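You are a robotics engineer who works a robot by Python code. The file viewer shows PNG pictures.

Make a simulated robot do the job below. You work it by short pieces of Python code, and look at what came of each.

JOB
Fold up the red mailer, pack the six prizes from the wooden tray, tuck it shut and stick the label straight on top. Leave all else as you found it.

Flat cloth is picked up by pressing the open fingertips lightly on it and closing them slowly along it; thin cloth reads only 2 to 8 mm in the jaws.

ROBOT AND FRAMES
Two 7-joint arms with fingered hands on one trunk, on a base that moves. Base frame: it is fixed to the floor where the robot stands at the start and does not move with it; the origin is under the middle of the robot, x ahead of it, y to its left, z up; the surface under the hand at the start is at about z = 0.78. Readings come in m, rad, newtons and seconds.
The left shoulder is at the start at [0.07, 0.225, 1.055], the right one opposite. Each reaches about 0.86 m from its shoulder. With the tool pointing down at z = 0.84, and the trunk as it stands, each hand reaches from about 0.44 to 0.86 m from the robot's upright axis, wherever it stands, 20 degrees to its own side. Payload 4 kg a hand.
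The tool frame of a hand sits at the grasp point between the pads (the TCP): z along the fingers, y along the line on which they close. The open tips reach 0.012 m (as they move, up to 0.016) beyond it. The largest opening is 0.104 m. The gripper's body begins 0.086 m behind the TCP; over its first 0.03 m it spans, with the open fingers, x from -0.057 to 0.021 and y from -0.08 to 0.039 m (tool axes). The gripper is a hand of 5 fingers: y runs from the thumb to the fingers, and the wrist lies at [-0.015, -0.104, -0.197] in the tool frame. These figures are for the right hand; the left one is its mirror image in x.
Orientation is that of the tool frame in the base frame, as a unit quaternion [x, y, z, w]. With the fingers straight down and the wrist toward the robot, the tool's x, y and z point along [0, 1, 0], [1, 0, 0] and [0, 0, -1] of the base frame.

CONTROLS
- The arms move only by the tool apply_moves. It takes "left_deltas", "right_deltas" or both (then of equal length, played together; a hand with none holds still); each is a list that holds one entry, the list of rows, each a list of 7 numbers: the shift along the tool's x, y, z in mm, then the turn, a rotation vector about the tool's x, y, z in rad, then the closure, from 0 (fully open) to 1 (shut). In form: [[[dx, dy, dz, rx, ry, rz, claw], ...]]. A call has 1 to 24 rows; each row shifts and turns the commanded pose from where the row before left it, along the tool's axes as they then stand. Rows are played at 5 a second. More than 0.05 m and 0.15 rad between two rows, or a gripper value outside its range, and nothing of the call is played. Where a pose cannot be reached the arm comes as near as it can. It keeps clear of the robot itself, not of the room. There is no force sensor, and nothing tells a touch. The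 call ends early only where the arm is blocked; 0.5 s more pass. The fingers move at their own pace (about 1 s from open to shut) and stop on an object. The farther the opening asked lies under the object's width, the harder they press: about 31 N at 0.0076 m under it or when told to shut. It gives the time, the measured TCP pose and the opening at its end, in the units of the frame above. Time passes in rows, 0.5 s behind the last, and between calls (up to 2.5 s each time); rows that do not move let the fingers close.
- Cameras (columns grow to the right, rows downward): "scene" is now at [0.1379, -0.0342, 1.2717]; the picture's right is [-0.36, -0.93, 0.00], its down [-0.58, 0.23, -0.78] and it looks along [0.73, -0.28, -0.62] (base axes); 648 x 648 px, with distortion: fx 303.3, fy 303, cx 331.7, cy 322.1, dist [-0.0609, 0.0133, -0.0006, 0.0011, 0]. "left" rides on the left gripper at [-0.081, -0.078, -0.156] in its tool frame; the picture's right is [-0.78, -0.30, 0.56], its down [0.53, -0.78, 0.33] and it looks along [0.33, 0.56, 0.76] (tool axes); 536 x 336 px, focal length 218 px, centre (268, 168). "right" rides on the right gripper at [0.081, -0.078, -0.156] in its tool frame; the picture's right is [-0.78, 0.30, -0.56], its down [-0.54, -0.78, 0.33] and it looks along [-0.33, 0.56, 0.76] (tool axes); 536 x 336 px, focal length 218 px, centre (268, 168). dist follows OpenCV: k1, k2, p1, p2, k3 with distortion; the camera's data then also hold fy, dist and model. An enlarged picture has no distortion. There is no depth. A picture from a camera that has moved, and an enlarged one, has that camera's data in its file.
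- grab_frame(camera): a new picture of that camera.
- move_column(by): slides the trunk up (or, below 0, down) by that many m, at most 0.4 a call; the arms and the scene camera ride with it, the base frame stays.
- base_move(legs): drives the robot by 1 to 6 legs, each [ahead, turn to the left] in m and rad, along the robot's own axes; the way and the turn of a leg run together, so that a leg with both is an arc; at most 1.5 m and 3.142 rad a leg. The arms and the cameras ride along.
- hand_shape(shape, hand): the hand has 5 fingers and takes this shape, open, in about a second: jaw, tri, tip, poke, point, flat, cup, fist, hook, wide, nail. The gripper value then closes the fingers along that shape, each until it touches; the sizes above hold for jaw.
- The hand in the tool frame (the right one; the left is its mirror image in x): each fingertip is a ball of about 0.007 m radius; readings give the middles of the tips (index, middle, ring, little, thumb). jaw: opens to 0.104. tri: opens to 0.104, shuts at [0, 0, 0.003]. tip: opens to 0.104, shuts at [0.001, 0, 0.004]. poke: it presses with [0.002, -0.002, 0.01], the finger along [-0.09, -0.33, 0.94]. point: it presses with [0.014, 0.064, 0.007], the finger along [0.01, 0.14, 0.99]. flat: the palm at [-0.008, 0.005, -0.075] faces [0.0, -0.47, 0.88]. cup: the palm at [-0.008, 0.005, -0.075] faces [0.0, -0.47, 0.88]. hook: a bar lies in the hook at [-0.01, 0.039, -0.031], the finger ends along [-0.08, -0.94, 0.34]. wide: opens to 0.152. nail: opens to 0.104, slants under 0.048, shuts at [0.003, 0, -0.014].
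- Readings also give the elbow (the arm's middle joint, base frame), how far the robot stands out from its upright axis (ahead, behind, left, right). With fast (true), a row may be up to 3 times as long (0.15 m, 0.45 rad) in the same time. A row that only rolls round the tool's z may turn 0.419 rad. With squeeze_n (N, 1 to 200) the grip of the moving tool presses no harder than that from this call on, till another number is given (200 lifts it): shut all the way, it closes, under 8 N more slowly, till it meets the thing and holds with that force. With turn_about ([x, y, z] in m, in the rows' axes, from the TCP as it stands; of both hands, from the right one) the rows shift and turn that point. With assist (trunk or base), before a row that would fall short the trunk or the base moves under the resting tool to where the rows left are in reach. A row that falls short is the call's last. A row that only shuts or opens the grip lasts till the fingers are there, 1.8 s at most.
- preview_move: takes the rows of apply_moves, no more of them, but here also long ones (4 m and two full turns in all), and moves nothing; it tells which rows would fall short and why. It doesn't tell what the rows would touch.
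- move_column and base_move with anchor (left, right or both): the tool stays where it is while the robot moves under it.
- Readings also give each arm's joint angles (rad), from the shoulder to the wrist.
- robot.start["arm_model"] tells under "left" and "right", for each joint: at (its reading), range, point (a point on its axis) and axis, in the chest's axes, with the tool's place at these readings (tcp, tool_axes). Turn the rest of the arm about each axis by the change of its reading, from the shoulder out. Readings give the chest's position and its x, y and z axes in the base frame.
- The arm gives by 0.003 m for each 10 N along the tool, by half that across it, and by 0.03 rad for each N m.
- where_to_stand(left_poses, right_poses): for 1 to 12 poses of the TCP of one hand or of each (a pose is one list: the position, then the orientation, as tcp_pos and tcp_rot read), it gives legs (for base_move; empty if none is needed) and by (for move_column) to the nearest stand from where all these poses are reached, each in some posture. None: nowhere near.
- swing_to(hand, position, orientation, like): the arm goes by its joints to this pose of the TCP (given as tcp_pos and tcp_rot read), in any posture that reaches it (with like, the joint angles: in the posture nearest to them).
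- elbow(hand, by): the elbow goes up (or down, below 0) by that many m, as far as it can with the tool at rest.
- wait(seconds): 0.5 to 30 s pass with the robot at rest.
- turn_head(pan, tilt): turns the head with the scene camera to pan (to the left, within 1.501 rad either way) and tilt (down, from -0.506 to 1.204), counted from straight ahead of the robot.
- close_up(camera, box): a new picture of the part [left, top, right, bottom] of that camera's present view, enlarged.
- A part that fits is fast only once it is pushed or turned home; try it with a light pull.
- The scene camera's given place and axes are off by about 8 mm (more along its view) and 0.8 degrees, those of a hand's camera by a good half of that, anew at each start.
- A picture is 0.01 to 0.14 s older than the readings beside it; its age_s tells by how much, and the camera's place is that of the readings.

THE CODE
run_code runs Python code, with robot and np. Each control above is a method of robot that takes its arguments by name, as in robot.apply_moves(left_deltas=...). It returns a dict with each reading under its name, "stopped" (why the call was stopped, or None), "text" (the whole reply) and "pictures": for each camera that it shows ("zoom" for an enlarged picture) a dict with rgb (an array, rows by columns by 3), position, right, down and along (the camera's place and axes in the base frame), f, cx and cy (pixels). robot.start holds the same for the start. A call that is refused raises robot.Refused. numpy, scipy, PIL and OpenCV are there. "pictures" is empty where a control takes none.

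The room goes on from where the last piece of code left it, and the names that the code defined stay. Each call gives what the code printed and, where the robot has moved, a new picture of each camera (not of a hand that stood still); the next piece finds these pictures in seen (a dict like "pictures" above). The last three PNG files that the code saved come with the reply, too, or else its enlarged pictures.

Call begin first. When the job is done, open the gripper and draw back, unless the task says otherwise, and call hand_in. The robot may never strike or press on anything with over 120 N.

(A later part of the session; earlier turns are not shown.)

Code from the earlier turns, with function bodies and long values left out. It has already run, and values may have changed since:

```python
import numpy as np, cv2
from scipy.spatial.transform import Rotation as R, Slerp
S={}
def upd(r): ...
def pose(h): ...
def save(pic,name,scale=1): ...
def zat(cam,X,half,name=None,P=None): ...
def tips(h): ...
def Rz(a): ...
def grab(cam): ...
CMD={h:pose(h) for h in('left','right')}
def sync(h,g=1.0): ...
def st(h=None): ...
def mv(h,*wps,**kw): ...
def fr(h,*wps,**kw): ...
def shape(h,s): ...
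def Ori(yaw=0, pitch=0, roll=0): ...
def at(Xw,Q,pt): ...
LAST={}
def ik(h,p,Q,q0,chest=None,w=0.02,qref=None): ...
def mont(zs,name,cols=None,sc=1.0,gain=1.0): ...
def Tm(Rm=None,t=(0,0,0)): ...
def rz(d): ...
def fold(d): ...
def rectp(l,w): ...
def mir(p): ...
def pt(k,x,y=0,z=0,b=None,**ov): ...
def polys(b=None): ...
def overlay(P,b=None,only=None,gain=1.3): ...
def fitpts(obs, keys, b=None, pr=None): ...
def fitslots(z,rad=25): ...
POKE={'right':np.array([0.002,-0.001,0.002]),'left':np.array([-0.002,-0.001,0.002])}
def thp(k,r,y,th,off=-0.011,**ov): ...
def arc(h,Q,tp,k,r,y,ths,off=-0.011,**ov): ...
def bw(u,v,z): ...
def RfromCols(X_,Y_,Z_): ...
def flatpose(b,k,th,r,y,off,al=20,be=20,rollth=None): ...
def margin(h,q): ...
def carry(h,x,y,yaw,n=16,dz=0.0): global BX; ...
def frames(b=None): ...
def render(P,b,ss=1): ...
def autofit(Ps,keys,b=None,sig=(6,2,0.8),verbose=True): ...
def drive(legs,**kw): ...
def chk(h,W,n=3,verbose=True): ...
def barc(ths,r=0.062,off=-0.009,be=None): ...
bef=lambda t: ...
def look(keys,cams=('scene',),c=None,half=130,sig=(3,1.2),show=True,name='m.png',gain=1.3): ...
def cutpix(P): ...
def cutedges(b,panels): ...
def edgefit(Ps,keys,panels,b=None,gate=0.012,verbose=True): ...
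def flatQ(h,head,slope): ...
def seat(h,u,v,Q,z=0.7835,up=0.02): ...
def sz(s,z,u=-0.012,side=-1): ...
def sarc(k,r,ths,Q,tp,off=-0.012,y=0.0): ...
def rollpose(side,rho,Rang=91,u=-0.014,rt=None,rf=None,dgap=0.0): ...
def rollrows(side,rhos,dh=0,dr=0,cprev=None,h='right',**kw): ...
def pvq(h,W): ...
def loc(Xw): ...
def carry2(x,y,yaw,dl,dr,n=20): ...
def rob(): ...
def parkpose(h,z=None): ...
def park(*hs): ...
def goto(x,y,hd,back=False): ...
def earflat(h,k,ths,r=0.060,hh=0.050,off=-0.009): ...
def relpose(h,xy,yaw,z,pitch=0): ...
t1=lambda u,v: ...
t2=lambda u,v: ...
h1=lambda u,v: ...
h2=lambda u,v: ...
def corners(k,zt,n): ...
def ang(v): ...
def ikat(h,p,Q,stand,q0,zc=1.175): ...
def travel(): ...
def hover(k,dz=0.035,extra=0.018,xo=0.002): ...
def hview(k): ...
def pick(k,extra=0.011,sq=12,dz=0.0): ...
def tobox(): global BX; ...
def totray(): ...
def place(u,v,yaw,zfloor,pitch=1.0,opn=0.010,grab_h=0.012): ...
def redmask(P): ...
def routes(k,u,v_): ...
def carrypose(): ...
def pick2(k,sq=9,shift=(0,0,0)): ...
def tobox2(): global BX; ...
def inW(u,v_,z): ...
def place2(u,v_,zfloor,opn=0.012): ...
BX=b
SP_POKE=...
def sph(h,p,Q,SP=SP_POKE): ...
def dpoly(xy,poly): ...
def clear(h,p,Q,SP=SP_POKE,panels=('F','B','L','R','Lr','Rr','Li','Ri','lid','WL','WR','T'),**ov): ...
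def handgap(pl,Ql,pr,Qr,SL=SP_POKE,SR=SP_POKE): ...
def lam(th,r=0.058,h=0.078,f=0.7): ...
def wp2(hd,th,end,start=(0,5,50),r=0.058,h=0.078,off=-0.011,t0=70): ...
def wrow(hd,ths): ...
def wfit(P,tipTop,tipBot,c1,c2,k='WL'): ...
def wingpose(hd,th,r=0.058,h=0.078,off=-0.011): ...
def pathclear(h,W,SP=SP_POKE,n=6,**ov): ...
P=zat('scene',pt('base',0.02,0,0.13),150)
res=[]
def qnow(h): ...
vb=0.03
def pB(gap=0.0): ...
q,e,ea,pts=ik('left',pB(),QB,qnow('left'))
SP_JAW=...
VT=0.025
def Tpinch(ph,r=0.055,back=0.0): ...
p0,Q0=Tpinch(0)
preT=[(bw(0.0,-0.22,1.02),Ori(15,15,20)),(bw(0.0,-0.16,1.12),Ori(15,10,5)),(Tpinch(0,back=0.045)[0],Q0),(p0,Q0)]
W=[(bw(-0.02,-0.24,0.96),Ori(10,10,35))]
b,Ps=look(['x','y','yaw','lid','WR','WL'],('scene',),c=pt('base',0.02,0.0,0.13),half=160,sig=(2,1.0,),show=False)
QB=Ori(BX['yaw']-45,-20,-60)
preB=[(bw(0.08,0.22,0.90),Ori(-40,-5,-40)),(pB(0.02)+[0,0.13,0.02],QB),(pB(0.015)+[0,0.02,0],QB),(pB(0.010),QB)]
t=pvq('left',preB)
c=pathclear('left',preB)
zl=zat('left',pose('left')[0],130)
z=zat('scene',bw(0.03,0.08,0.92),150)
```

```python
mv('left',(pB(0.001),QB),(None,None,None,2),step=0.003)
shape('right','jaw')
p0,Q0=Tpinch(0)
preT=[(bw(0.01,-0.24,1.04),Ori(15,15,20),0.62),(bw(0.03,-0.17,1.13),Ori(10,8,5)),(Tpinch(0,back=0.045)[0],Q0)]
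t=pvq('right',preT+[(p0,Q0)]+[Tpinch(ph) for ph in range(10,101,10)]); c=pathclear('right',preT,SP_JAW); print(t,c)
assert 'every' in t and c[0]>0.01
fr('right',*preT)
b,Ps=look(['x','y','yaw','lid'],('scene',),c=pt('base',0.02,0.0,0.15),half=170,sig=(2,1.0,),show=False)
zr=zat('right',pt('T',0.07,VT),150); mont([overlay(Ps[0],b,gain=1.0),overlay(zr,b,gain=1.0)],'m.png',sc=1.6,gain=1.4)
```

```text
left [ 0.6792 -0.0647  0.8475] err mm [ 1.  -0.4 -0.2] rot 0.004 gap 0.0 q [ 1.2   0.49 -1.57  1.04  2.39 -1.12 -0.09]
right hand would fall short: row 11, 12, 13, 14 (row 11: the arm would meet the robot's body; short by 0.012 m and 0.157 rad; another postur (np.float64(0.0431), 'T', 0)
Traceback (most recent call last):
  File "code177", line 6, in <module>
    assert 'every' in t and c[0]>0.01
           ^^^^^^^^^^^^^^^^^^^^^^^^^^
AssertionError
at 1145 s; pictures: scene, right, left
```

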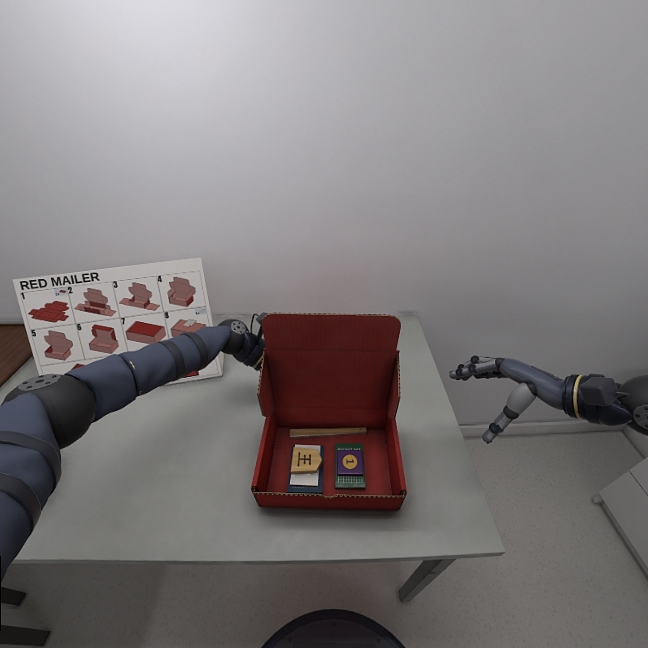

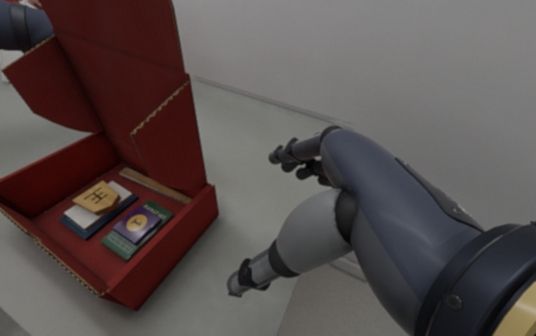

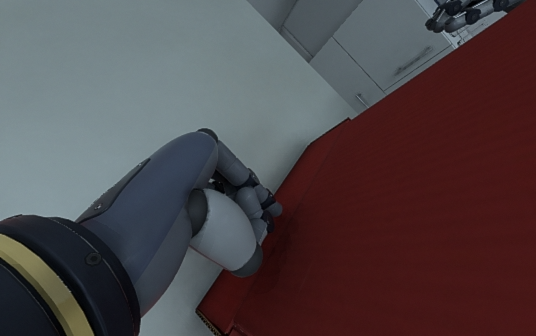

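```python
BETA=25
def Tpinch(ph,r=0.055,back=0.0):
    l=np.interp(ph,[0,40,100],[1.0,3,5]); psi=ph+l+BX['B']-90; mis=np.interp(ph,[0,40,100],[-3,0,14])
    Q=Ori(BX['yaw'],psi-mis)*R.from_euler('y',BETA,degrees=True); return pt('T',r+back,VT,-0.0015,T=ph,lid=l),Q
for BETA in (20,30,40):
  for VT in (0.025,0.0):
    p0,Q0=Tpinch(0)
    preT=[(bw(0.01,-0.24,1.04),Ori(15,15,25),0.62),(bw(0.03,-0.17,1.13),Ori(10,8,BETA)),(Tpinch(0,back=0.05)[0],Q0)]
    print(BETA,VT,Q0.apply([0,0,1]).round(2),pvq('right',preT+[(p0,Q0)]+[Tpinch(ph) for ph in range(10,101,10)]),pathclear('right',preT,SP_JAW))
```

```text
20 0.025 [ 0.06  0.34 -0.94] every row is in reach (np.float64(0.0468), 'T', 0)
20 0.0 [ 0.06  0.34 -0.94] every row is in reach (np.float64(0.0468), 'T', 0)
30 0.025 [ 0.06  0.5  -0.87] every row is in reach (np.float64(0.0405), 'T', 4)
30 0.0 [ 0.06  0.5  -0.87] every row is in reach (np.float64(0.0409), 'T', 4)
40 0.025 [ 0.06  0.64 -0.77] every row is in reach (np.float64(0.0298), 'T', 4)
40 0.0 [ 0.06  0.64 -0.77] every row is in reach (np.float64(0.0307), 'T', 4)
at 1145 s; pictures: scene
```

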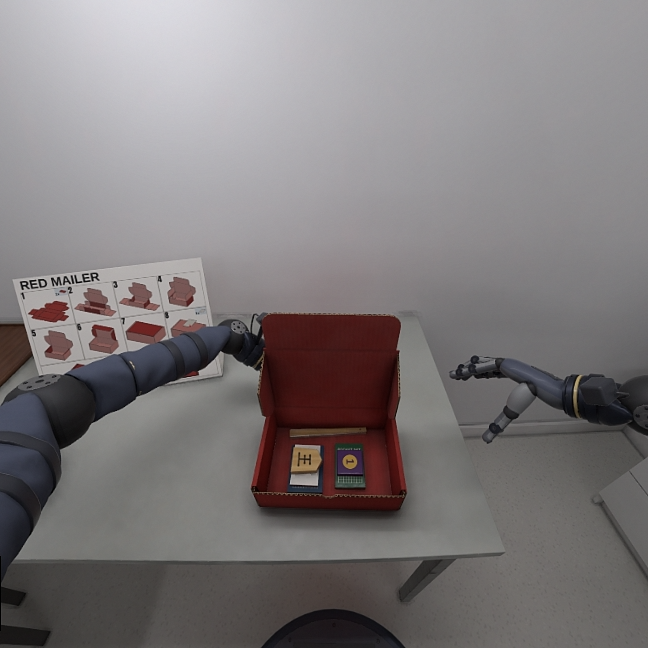

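```python
BETA=22; VT=0.025
p0,Q0=Tpinch(0)
preT=[(bw(0.01,-0.24,1.04),Ori(15,15,25),0.62),(bw(0.03,-0.17,1.13),Ori(10,8,BETA)),(Tpinch(0,back=0.05)[0],Q0)]
t=pvq('right',preT+[(p0,Q0)]+[Tpinch(ph) for ph in range(10,101,10)]); assert 'every' in t,t
fr('right',*preT)
b,Ps=look(['x','y','yaw','lid'],('scene',),c=pt('base',0.02,0.0,0.15),half=170,sig=(2,1.0,),show=False)
zr=zat('right',pt('T',0.07,VT),150); mont([overlay(Ps[0],b,gain=1.0),overlay(zr,b,gain=1.0)],'m.png',sc=1.6,gain=1.4)
```

```text
right [ 0.6647 -0.0726  1.1283] err mm [-3.2 -2.3  0.1] rot 0.003 gap 0.0392 q [ 1.46  0.34 -1.01  1.94  0.96 -1.69  1.49]
{'x': 0.5776, 'y': -0.0912, 'yaw': -2.3, 'lid': 0.7} cost 240
at 1150 s; pictures: scene, right, m.png
```

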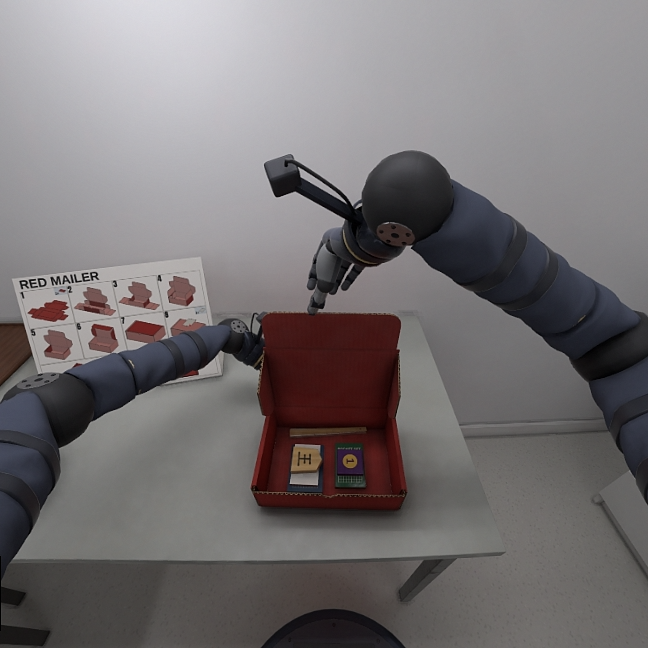

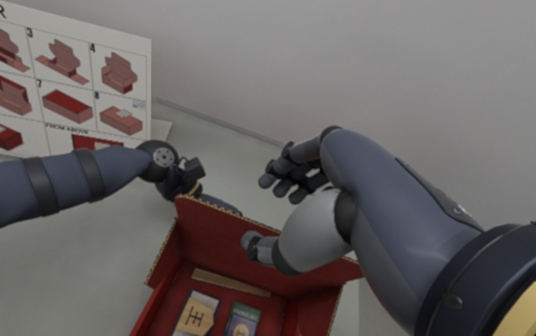

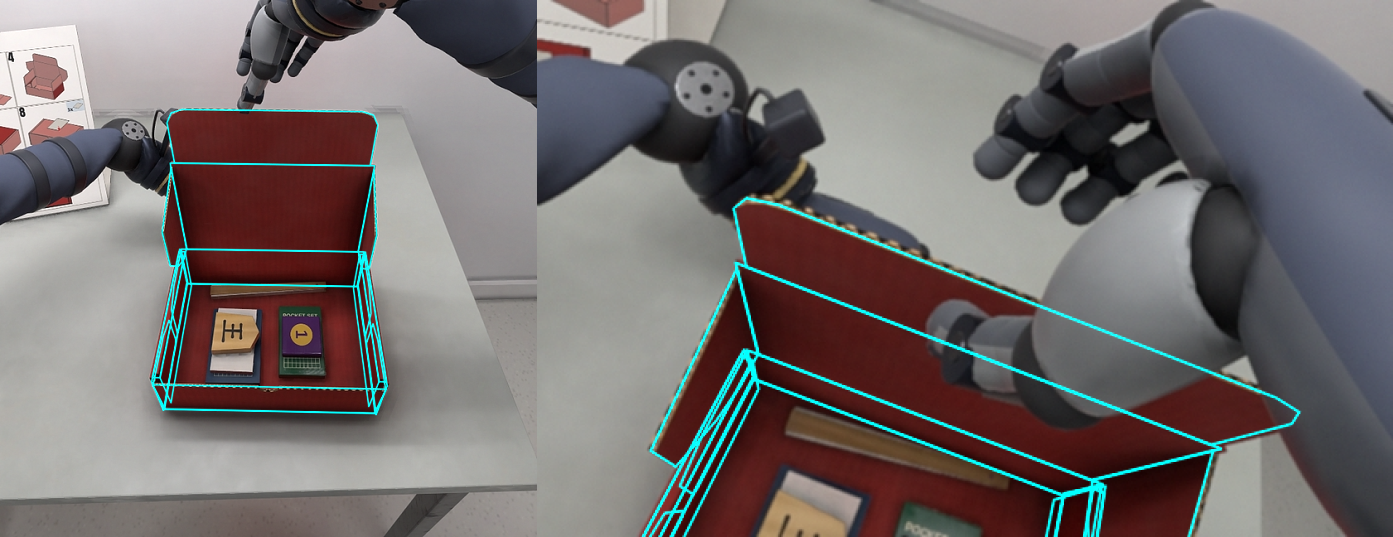

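```python
BX.update({'x':0.5785,'y':b['y'],'yaw':b['yaw']})
p0,Q0=Tpinch(0)
mv('right',(p0,Q0),(None,None,None,1),step=0.012)
mv('right',(None,None,1.0,1),(None,None,None,4),squeeze_n=22); print(S['right_fingertips'])
mv('right',*[Tpinch(ph)+(None,1) for ph in range(4,53,4)],(None,None,None,1))
b=dict(BX); b['T']=50; b['lid']=3; P=zat('scene',pt('base',0.02,0,0.15),170); zr=grab('right')
b=autofit([P],['x','y','yaw','lid','T'],b,sig=(2,1))
mont([overlay(P,b,gain=1.0),overlay(zr,b,gain=1.0)],'m.png',sc=1.7,gain=1.4)
```

```text
right [ 0.6635 -0.0673  1.0799] err mm [-2.6  2.3  1.7] rot 0.003 gap 0.0392 q [ 1.36  0.37 -1.08  2.    0.86 -1.62  1.52]
right [ 0.6637 -0.0677  1.0795] err mm [-2.4  1.9  1.3] rot 0.005 gap 0.0 q [ 1.36  0.37 -1.08  2.    0.86 -1.62  1.52]
[[0.0062, 0.0035, 0.004], [-0.0113, 0.003, 0.0017], [-0.0279, 0.0023, 0.0009], [-0.0433, 0.0025, -0.012], [0.0014, -0.0089, 0.0022]]
left [ 0.6778 -0.0643  0.8487] err mm [-0.4  0.   1. ] rot 0.005 gap 0.0 q [ 1.21  0.48 -1.58  1.03  2.4  -1.11 -0.09]
right [ 0.6065 -0.0655  1.0662] err mm [-7.5  2.   9.5] rot 0.017 gap 0.0 q [ 1.24  0.41 -1.64  2.41 -0.38 -1.69  1.71]
Traceback (most recent call last):
  File "code180", line 5, in <module>
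    mv('right',*[Tpinch(ph)+(None,1) for ph in range(4,53,4)],(None,None,None,1))
    ~~^^^^^^^^^^^^^^^^^^^^^^^^^^^^^^^^^^^^^^^^^^^^^^^^^^^^^^^^^^^^^^^^^^^^^^^^^^^
  File "code14", line 34, in mv
    return mv2(**{'L' if h=='left' else 'Rr':list(wps)},**kw)
  File "code17", line 31, in mv2
    r=play(rl,rr,**kw)
  File "code17", line 26, in play
    raise Short()
Short
at 1158 s; pictures: scene, right
```

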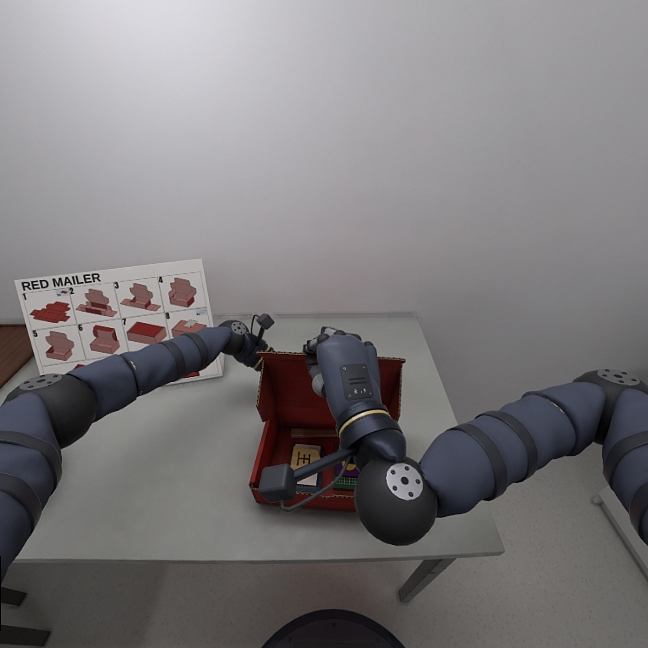

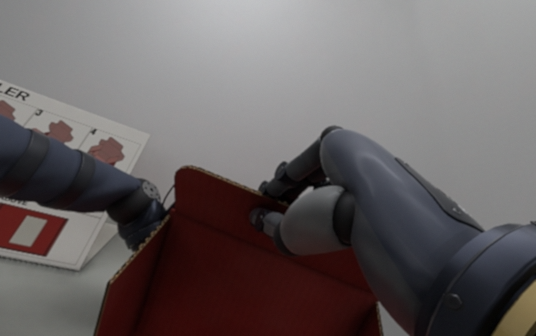

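```python
print(LAST['r']['text'][:900])
upd(robot.wait(seconds=0.5)); print(pose('right')[0],CMD['right'][0],Tpinch(52)[0],S['right_fingertips'])
b=dict(BX); b['T']=50; b['lid']=3; P=zat('scene',pt('base',0.02,0,0.15),170); zr=grab('right')
b=autofit([P,zr],['x','y','yaw','lid','T'],b,sig=(3,1.5))
mont([overlay(P,b,gain=1.0),overlay(zr,b,gain=1.0)],'m.png',sc=1.7,gain=1.4)
```

```text
clock: 1157.7
left_tcp_pos: [0.6778, -0.0643, 0.8487]
left_tcp_rot: [0.765, 0.389, -0.512, 0.039]
left_finger_gap: 0.0
left_shape: poke
left_fingertips: [[-0.0024, -0.0013, 0.0022], [0.0092, -0.0031, -0.0462], [0.0255, -0.0067, -0.0549], [0.0367, -0.0088, -0.0624], [-0.0062, -0.0029, -0.0402]]
left_joint angles: [1.206, 0.483, -1.585, 1.035, 2.403, -1.114, -0.094]
left_elbow: [0.5133, 0.2611, 1.065]
right_tcp_pos: [0.6065, -0.0655, 1.0662]
right_tcp_rot: [0.576, 0.673, 0.423, 0.191]
right_finger_gap: 0.0
right_shape: jaw
right_fingertips: [[0.0059, 0.0046, 0.005], [-0.0116, 0.004, 0.0029], [-0.0263, 0.0014, 0.0002], [-0.0421, 0.002, -0.0124], [0.0014, -0.0072, 0.002]]
right_joint angles: [1.239, 0.414, -1.641, 2.412, -0.384, -1.688, 1.71]
right_elbow: [0.5045, -0.4431, 1.0718]
right joints allow a turn about the tool's z of: [1.047, -3.665]
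trunk travel left (down, up): [-0.667, 0.273]
r
[ 0.6068 -0.0656  1.0658] [ 0.6065 -0.0655  1.0662] [ 0.61395682 -0.06753545  1.05665072] [[0.0059, 0.0046, 0.005], [-0.0116, 0.004, 0.0029], [-0.0263, 0.0014, 0.0002], [-0.0421, 0.002, -0.0124], [0.0014, -0.0072, 0.002]]
{'x': 0.576, 'y': -0.0869, 'yaw': -7.0, 'lid': 10.3, 'T': 26.2} cost 1421
at 1158 s; pictures: scene, m.png
```

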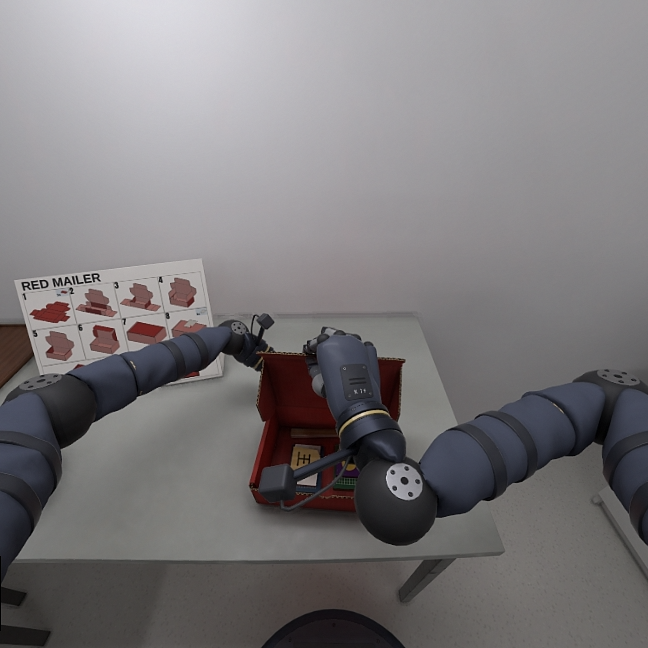

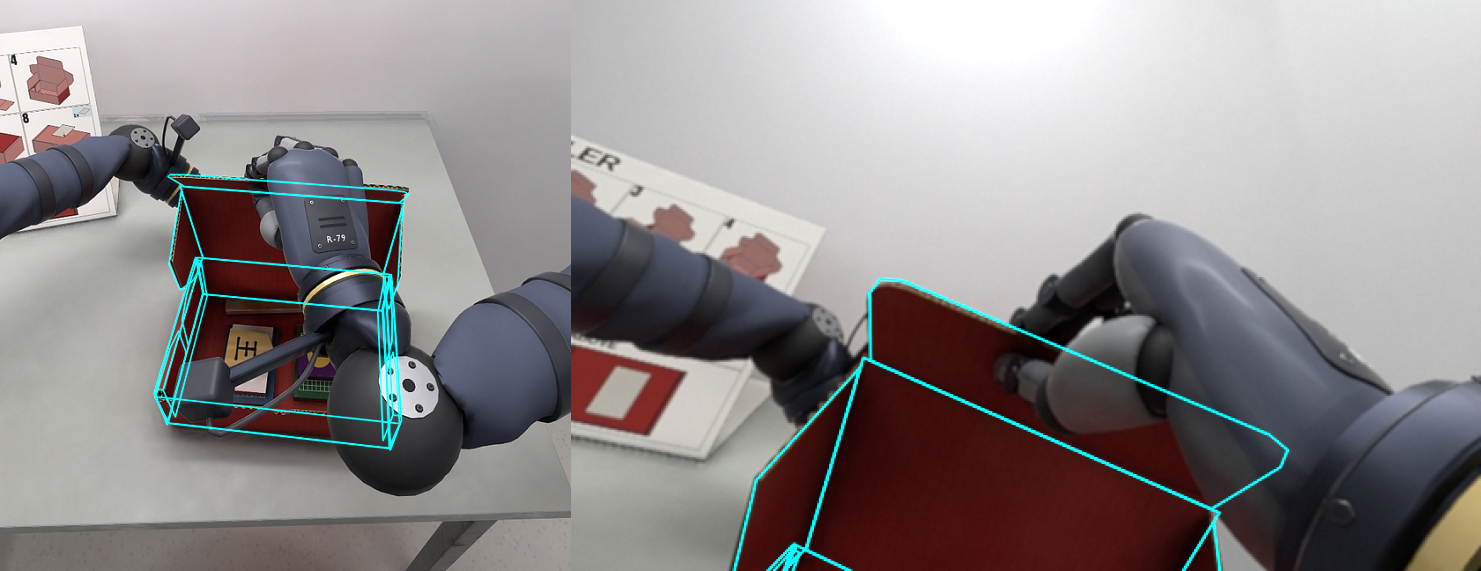

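```python
CMD['right']=Tpinch(52)
def tstate(show=False):
    X=loc(pose('right')[0])[0]; hinge=loc(pt('lid',0,0,-0.0015))[0]; du,dz=X[0]-hinge[0],X[2]-hinge[2]; d=np.hypot(du,dz); r=0.055
    ph=np.degrees(np.arccos(np.clip((d*d-0.159**2-r*r)/(2*0.159*r),-1,1))); la=np.degrees(np.arctan2(-du,dz)-np.arcsin(r*np.sin(np.radians(ph))/d))
    print('d %.4f phi %.0f lid %.0f'%(d,ph,la))
tstate()
for ph in (56,60,64):
    mv('right',Tpinch(ph)+(None,1),(None,None,None,1),tol=0.02); tstate()
    if np.linalg.norm(pose('right')[0]-CMD['right'][0])>0.016: break
P=zat('scene',pt('base',0.02,0,0.15),170); zr=grab('right'); zl=grab('left')
mont([P,zr,zl],'m.png',sc=1.3,gain=1.4)
```

```text
d 0.2098 phi 26 lid 9
right [ 0.6046 -0.0658  1.0622] err mm [-6.7  1.6  8.8] rot 0.018 gap 0.0 q [ 1.24  0.41 -1.7   2.41 -0.48 -1.7   1.73]
d 0.2069 phi 34 lid 8
right [ 0.6023 -0.0657  1.0565] err mm [-6.5  1.6  6.5] rot 0.015 gap 0.0 q [ 1.23  0.41 -1.75  2.39 -0.58 -1.7   1.74]
d 0.2022 phi 44 lid 7
right [ 0.6014 -0.0652  1.0543] err mm [-5.3  2.   7.8] rot 0.012 gap 0.0 q [ 1.21  0.4  -1.8   2.37 -0.67 -1.7   1.74]
d 0.2004 phi 47 lid 7
at 1160 s; pictures: scene, right, m.png
```

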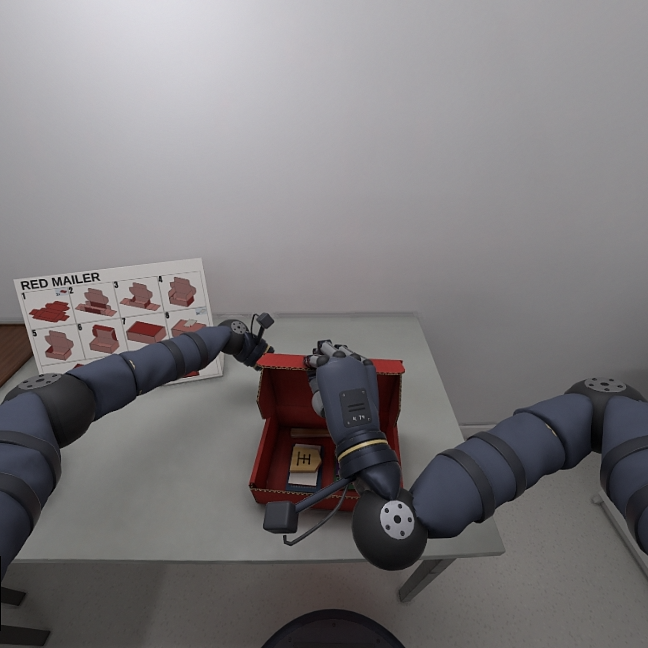

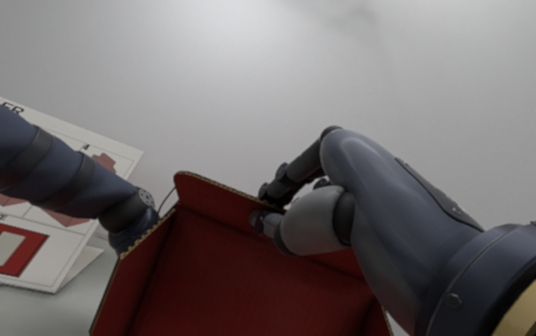

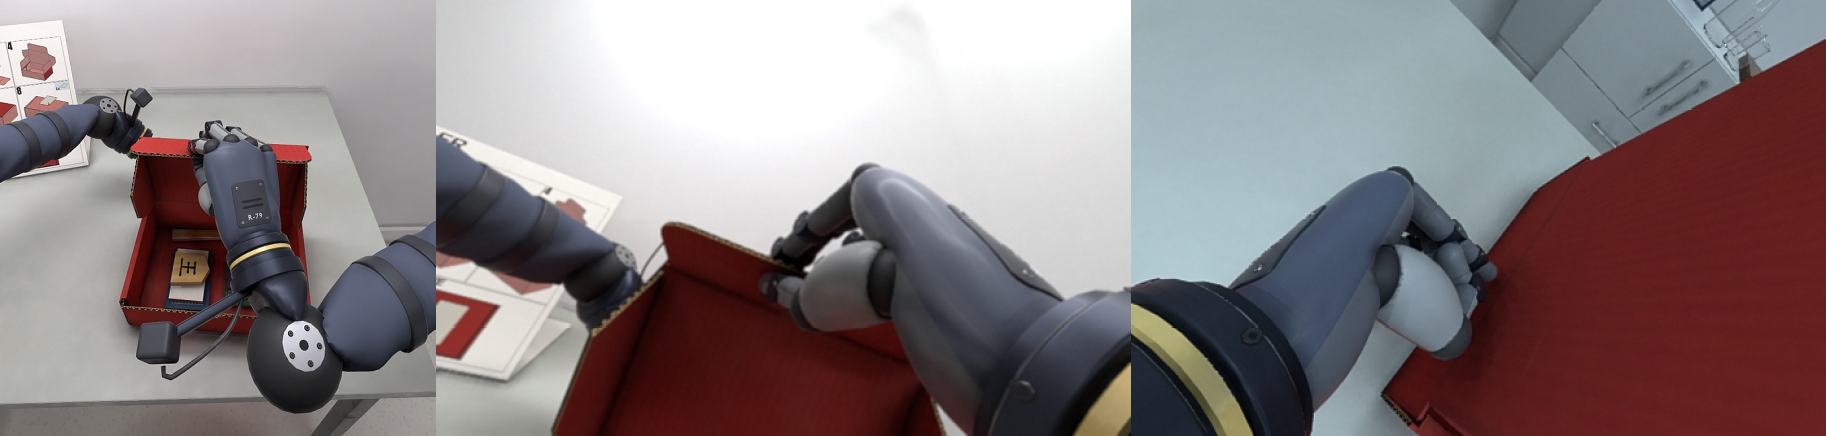

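```python
def tstate(r=0.055):
    X=loc(pose('right')[0])[0]; hinge=loc(pt('lid',0,0,-0.0015))[0]; du,dz=X[0]-hinge[0],X[2]-hinge[2]; d=np.hypot(du,dz)
    ph=np.degrees(np.arccos(np.clip((d*d-0.159**2-r*r)/(2*0.159*r),-1,1))); la=np.degrees(np.arctan2(-du,dz)-np.arcsin(r*np.sin(np.radians(ph))/d))
    print('d %.4f phi %.0f lid %.0f'%(d,ph,la)); return ph
t=pvq('right',[Tpinch(ph) for ph in range(70,105,6)]); print(t); assert 'every' in t
mv('right',*[Tpinch(ph)+(None,1) for ph in (68,72,76,80,84)],(None,None,None,1),tol=0.02); tstate()
for PH in (88,92,96,100):
    mv('right',Tpinch(PH)+(None,1),(None,None,None,1),tol=0.02)
    if tstate()>90: break
b=dict(BX); b['T']=90; b['lid']=6; P=zat('scene',pt('base',0.02,0,0.15),170); zr=grab('right')
b=autofit([P,zr],['lid','T'],b,sig=(3,1.5))
mont([overlay(P,b,gain=1.0),overlay(zr,b,gain=1.0)],'m.png',sc=1.7,gain=1.4)
```

```text
every row is in reach
right [ 0.5944 -0.0657  1.0329] err mm [-5.4  1.3  5.6] rot 0.01 gap 0.0 q [ 1.14  0.39 -1.97  2.22 -1.09 -1.7   1.78]
d 0.1828 phi 73 lid 6
right [ 0.5943 -0.0646  1.0288] err mm [-4.9  2.4  5.5] rot 0.014 gap 0.0 q [ 1.11  0.4  -1.98  2.17 -1.18 -1.68  1.8 ]
d 0.1790 phi 78 lid 6
right [ 0.5948 -0.0661  1.0243] err mm [-4.2  0.8  5. ] rot 0.018 gap 0.0 q [ 1.1   0.39 -2.01  2.12 -1.25 -1.69  1.82]
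d 0.1747 phi 83 lid 5
right [ 0.5945 -0.0659  1.0213] err mm [-4.5  1.   5.9] rot 0.017 gap 0.0 q [ 1.07  0.4  -2.    2.08 -1.32 -1.67  1.83]
d 0.1721 phi 86 lid 5
right [ 0.5954 -0.0666  1.0174] err mm [-3.9  0.4  6. ] rot 0.011 gap 0.0 q [ 1.06  0.39 -2.02  2.03 -1.38 -1.68  1.85]
d 0.1681 phi 90 lid 5
{'lid': 5.8, 'T': 92.9} cost 1776
at 1164 s; pictures: scene, right, m.png
```

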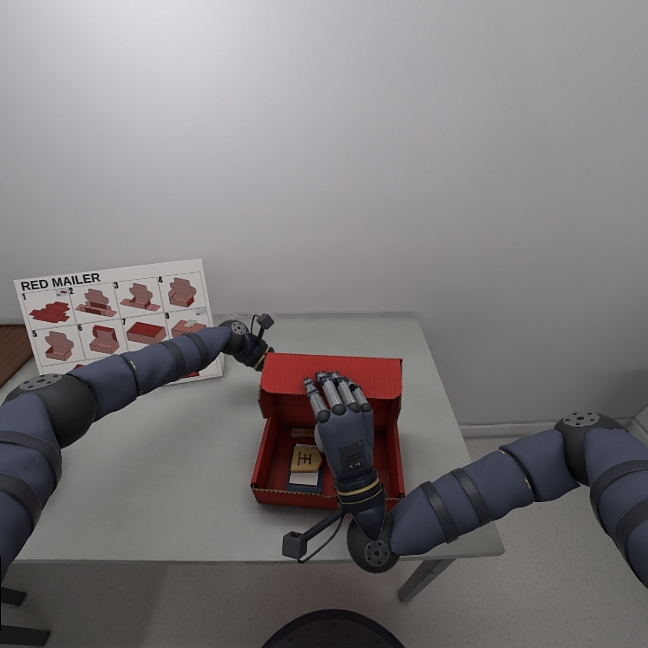

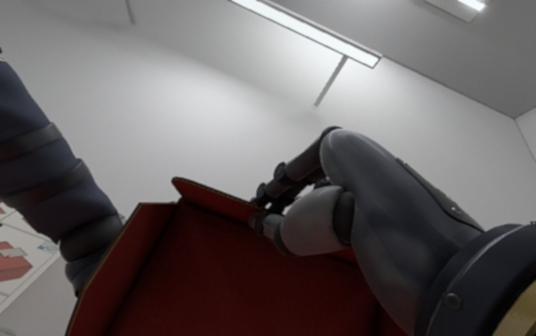

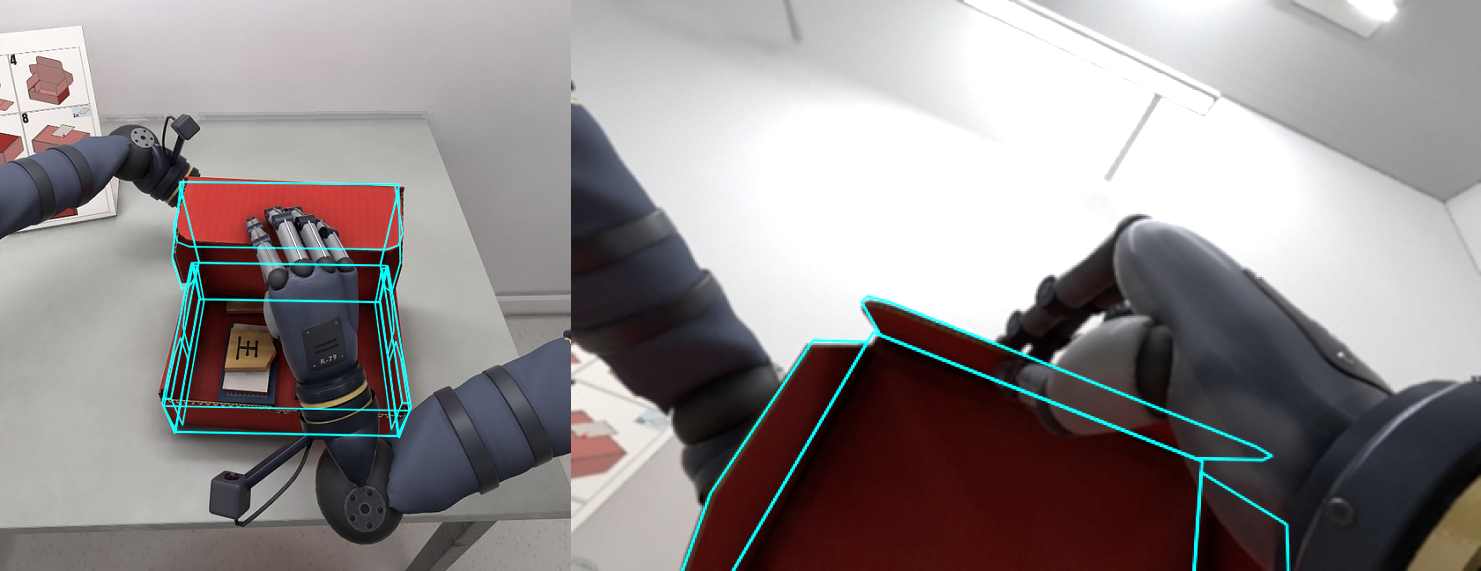

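```python
mv('right',*[Tpinch(ph)+(None,1) for ph in range(94,69,-6)],(None,None,None,1),tol=0.02); tstate()
mv('right',*[Tpinch(ph)+(None,1) for ph in (66,62)],(None,None,None,1),tol=0.02); tstate()
mv('right',(None,None,0.55,1),(None,None,None,3),tol=0.02)
p,Q=CMD['right']; W=[(p+Q.apply([0,0,-0.03])+[-0.012,0,0.012],Q),(p+Q.apply([0,0,-0.04])+[-0.012,-0.04,0.02],Q)]
t=pvq('right',W); print(t)
if 'every' in t: mv('right',*W,step=0.012,tol=0.02)
b=dict(BX); b['T']=52; b['lid']=2; P=zat('scene',pt('base',0.02,0,0.15),170); zr=grab('right')
b=autofit([P,zr],['x','y','yaw','lid','T'],b,sig=(3,1.5))
mont([overlay(P,b,gain=1.0),overlay(zr,b,gain=1.0)],'m.png',sc=1.7,gain=1.4)
```

```text
right [ 0.6006 -0.0664  1.0432] err mm [-3.3  0.7  2.3] rot 0.009 gap 0.0 q [ 1.1   0.43 -1.8   2.33 -0.84 -1.64  1.7 ]
d 0.1901 phi 63 lid 5
right [ 0.6042 -0.0672  1.0513] err mm [-3.5  0.1  3. ] rot 0.01 gap 0.0 q [ 1.13  0.43 -1.71  2.37 -0.66 -1.65  1.68]
d 0.1966 phi 54 lid 5
right [ 0.6042 -0.0671  1.0511] err mm [-3.5  0.2  2.8] rot 0.005 gap 0.0464 q [ 1.13  0.42 -1.71  2.37 -0.67 -1.65  1.68]
right hand would fall short: row 2 (row 2: joint 4 at its end (1 is at the shoulder); short by 0.046 m and 0.0 rad; the last pose is in reac
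{'x': 0.5813, 'y': -0.0913, 'yaw': -4.7, 'lid': 5.4, 'T': 57.2} cost 2431
at 1168 s; pictures: scene, right, m.png
```

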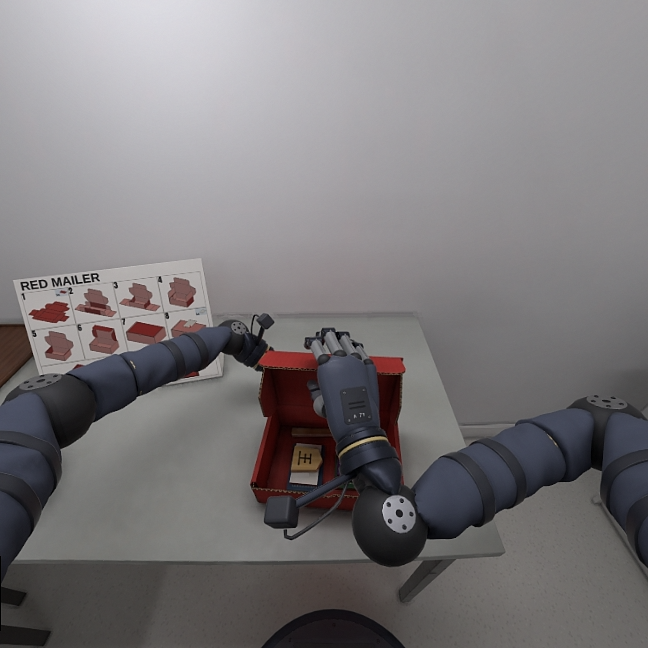

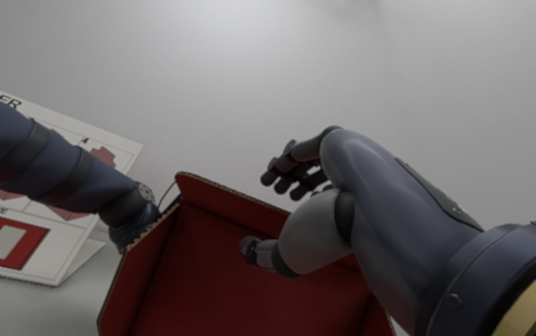

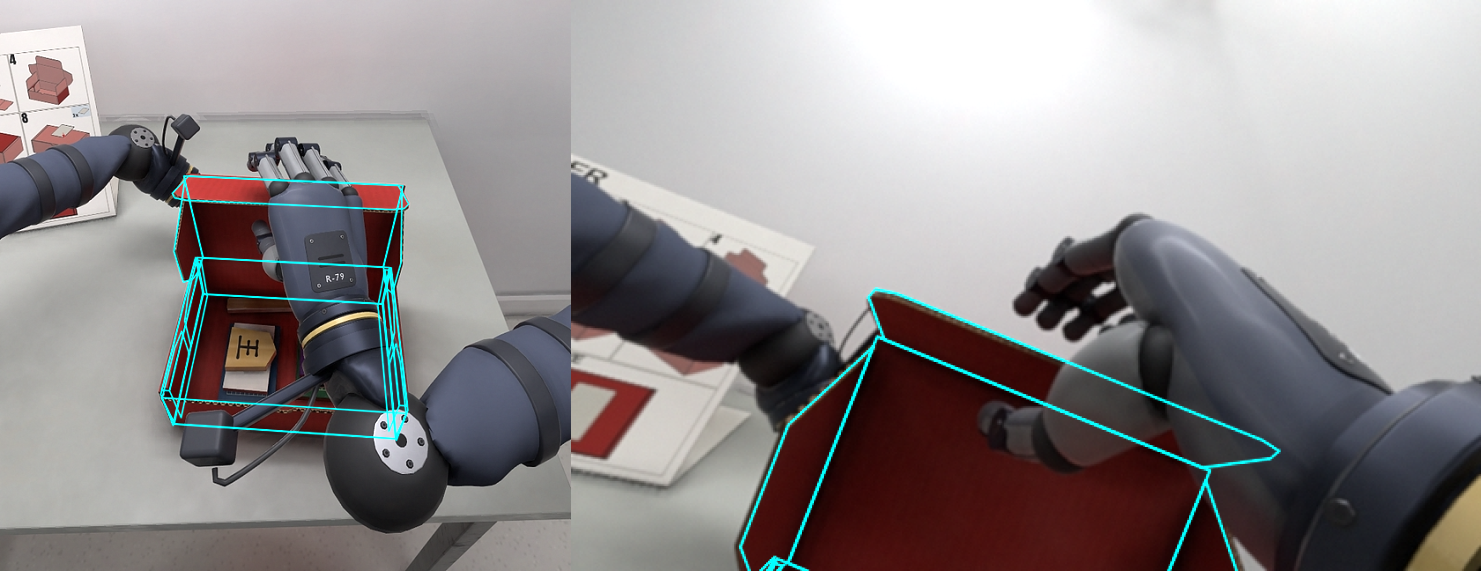

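```python
sync('right'); BX.update({k:b[k] for k in('x','y','yaw','lid','T')})
mv('left',(CMD['left'][0]+[0.015,0,0],QB),step=0.005,quiet=True)
p,Q=CMD['right']; Q1=Ori(BX['yaw'],48)*R.from_euler('y',10,degrees=True)
W=[(p+[-0.028,0,0.018],Q1),(p+[-0.04,0.0,0.045],Ori(BX['yaw'],33)),(p+[-0.01,0.0,0.075],Ori(BX['yaw'],33))]
t=pvq('right',W); print(t)
def jawclear(W,n=5):
    p,Q=CMD['right']; out=[]
    tp=np.array(S['right_fingertips']); SP=np.c_[tp,np.full(5,0.008)]
    return pathclear('right',W,SP)
print(jawclear(W))
def cp(l,ph,r=0.054,v=0.0): return pt('T',r,v,-0.0105,lid=l,T=ph)
keyR=[(5,55),(35,74),(58,104),(68,103)]
def segd(a,b,c):
    t=np.clip(((c-a)@(b-a))/((b-a)@(b-a)),0,1); return np.linalg.norm(a+t*(b-a)-c)
vb=0.0
for stand in [(0.10,-0.088,-2),(0.06,-0.09,-10),(0.04,-0.08,-20),(0.06,-0.04,-20),(0.04,-0.02,-25),(0.06,0.0,-30),(0.08,-0.05,-12)]:
    q,e,ea,pts=ikat('left',pB(0.012)+[0,0.02,0],QB,stand,qnow('left')); out=[round(q[3],2),round(e,3)]
    for beta in (0,15):
        Qc=Ori(BX['yaw'],33)*R.from_euler('y',beta,degrees=True); o=[]
        for l,ph in keyR:
            q,e,ea,pts=ikat('right',at(cp(l,ph),Qc,[0,-0.038,0.003]),Qc,stand,qnow('right'))
            c=np.array(stand[:2]); o.append((round(q[3],2),round(segd(pts[3][:2],pts[6][:2],c),2)))
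        out.append([(float(a_),float(b_)) for a_,b_ in o])
    print(stand,out)
```

```text
right hand would fall short: row 2, 3 (row 2: the arm would meet the robot's body; short by 0.009 m and 0.105 rad; another posture of the ar
(np.float64(0.0193), 'T', 0)
(0.1, -0.088, -2) [np.float64(0.42), np.float64(0.0), [(2.07, 0.4), (2.28, 0.31), (2.22, 0.29), (2.18, 0.29)], [(2.17, 0.41), (2.4, 0.31), (2.32, 0.3), (2.28, 0.29)]]
(0.06, -0.09, -10) [np.float64(0.16), np.float64(0.001), [(1.82, 0.42), (2.08, 0.35), (2.03, 0.33), (2.0, 0.32)], [(1.91, 0.43), (2.18, 0.35), (2.13, 0.33), (2.1, 0.33)]]
(0.04, -0.08, -20) [np.float64(0.53), np.float64(0.0), [(1.6, 0.41), (1.91, 0.36), (1.88, 0.34), (1.85, 0.33)], [(1.69, 0.43), (2.0, 0.37), (1.97, 0.35), (1.94, 0.34)]]
(0.06, -0.04, -20) [np.float64(0.73), np.float64(0.0), [(1.76, 0.42), (2.06, 0.35), (2.03, 0.33), (2.0, 0.33)], [(1.83, 0.43), (2.14, 0.36), (2.1, 0.34), (2.06, 0.34)]]
(0.04, -0.02, -25) [np.float64(0.68), np.float64(0.0), [(1.63, 0.42), (1.96, 0.37), (1.94, 0.35), (1.91, 0.35)], [(1.69, 0.44), (2.02, 0.38), (1.99, 0.37), (1.96, 0.36)]]
(0.06, 0.0, -30) [np.float64(0.97), np.float64(0.0), [(1.66, 0.41), (2.0, 0.36), (1.97, 0.34), (1.95, 0.33)], [(1.71, 0.43), (2.05, 0.37), (2.02, 0.35), (1.99, 0.35)]]
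(0.08, -0.05, -12) [np.float64(0.65), np.float64(0.0), [(1.94, 0.42), (2.2, 0.33), (2.15, 0.31), (2.12, 0.31)], [(2.02, 0.43), (2.29, 0.34), (2.23, 0.32), (2.2, 0.32)]]
at 1169 s; pictures: scene, left
```

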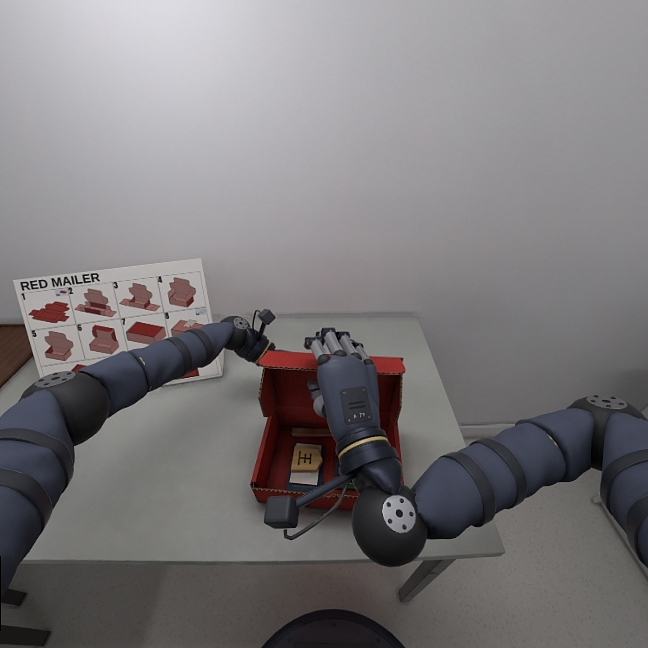

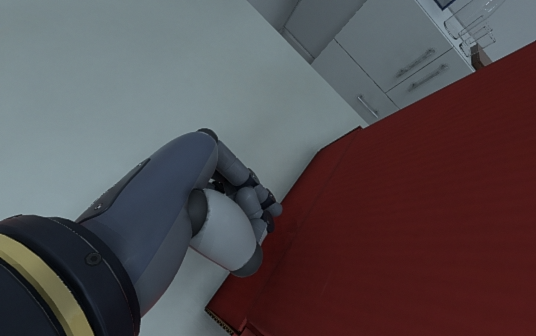

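```python
t=pvq('right',W[:1]); assert 'every' in t,t
mv('right',W[0],step=0.01)
WL_=[(CMD['left'][0]+[0.005,0.13,0.02],QB),(bw(0.08,0.24,0.92),Ori(-40,-5,-40)),(bw(0.0,0.30,0.93),Ori(-40,0,-25))]
t=pvq('left',WL_); c=pathclear('left',WL_); print(t,c); assert 'every' in t and c[0]>0.01
fr('left',*WL_)
drive([[-0.05,0.0]]); print(clear('right',*pose('right'),np.c_[np.array(S['right_fingertips']),np.full(5,0.008)]))
save(np.zeros((8,8,3)),'m.png')
```

```text
right [ 0.5773 -0.0671  1.0682] err mm [ 1.1  0.  -0.9] rot 0.004 gap 0.0464 q [ 0.94  0.14 -1.41  2.4  -0.55 -2.01  1.19]
every row is in reach (np.float64(0.0227), 'lid', 8)
left [0.6047 0.2071 0.9308] err mm [-1.1 -0.6  0.8] rot 0.005 gap 0.0 q [ 1.23  1.43 -1.42  1.82  2.13 -0.92 -0.4 ]
base [0.0982, -0.0891, -0.03] chest [0.1014, -0.0883, 1.1748]
(np.float64(0.0352), 'T', 1)
at 1175 s; pictures: scene, right, left, m.png
```

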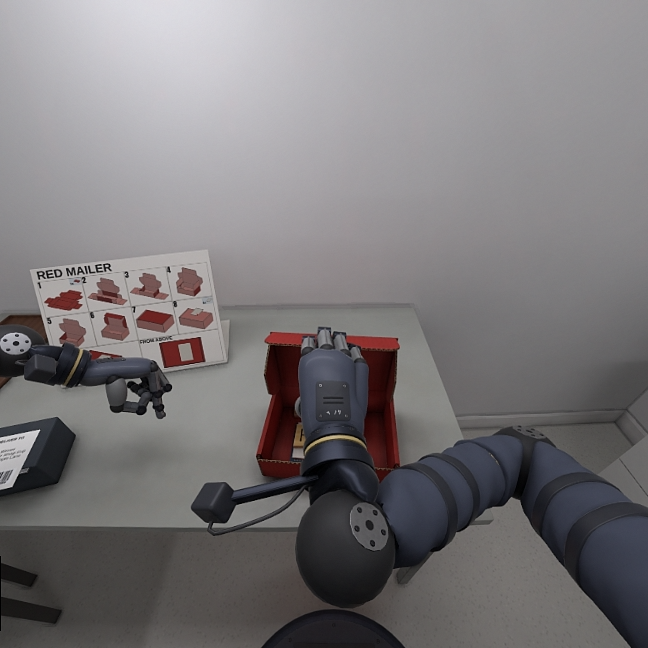

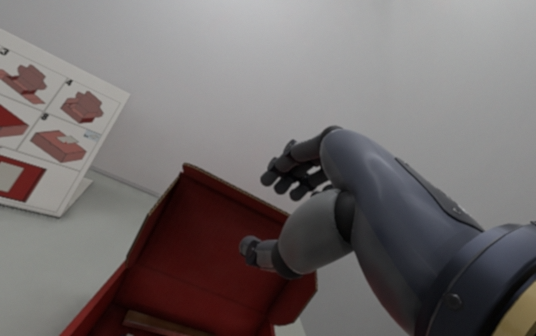

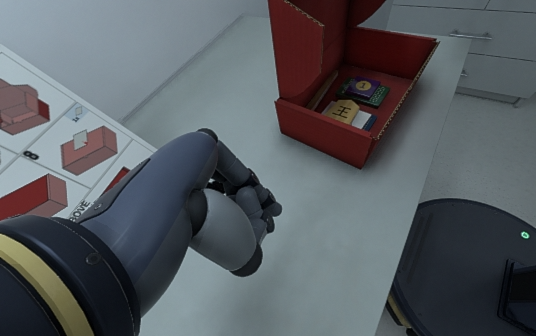

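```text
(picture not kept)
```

```python
W=[relpose('left',(0.33,0.45),-20,0.96,0)]; t=pvq('left',W); print(t); assert 'every' in t
fr('left',*W)
drive([[0,np.radians(-26)-rob()[2]],[-0.045,0]])
upd(robot.turn_head(pan=0.40,tilt=0.62)); st()
b,Ps=look(['x','y','yaw','lid','T','WL','WR'],('scene',),c=pt('base',0.02,0.0,0.13),half=130,sig=(3,1.0,),show=True)
```

```text
every row is in reach
left [0.443  0.3511 0.9609] err mm [-2.2 -0.1  0.9] rot 0.006 gap 0.0 q [ 1.24  2.09 -1.44  2.22  1.8  -0.72 -0.32]
base [0.0637, -0.07, -0.456] chest [0.0634, -0.0701, 1.1769]
left [0.5523 0.1911 0.9606] err mm [-1.7  0.3  1.9] rot 0.003 gap 0.0 q [ 1.24  2.09 -1.44  2.22  1.8  -0.72 -0.32]
right [ 0.46   -0.2229  1.0684] err mm [-0.5  0.3  0.7] rot 0.0 gap 0.0464 q [ 0.94  0.14 -1.42  2.4  -0.56 -2.    1.2 ]
{'x': 0.5761, 'y': -0.0918, 'yaw': -5.3, 'lid': 3.3, 'T': 59.7, 'WL': 90.4, 'WR': 93.4} cost 353
at 1181 s; pictures: scene, right, left, m.png
```

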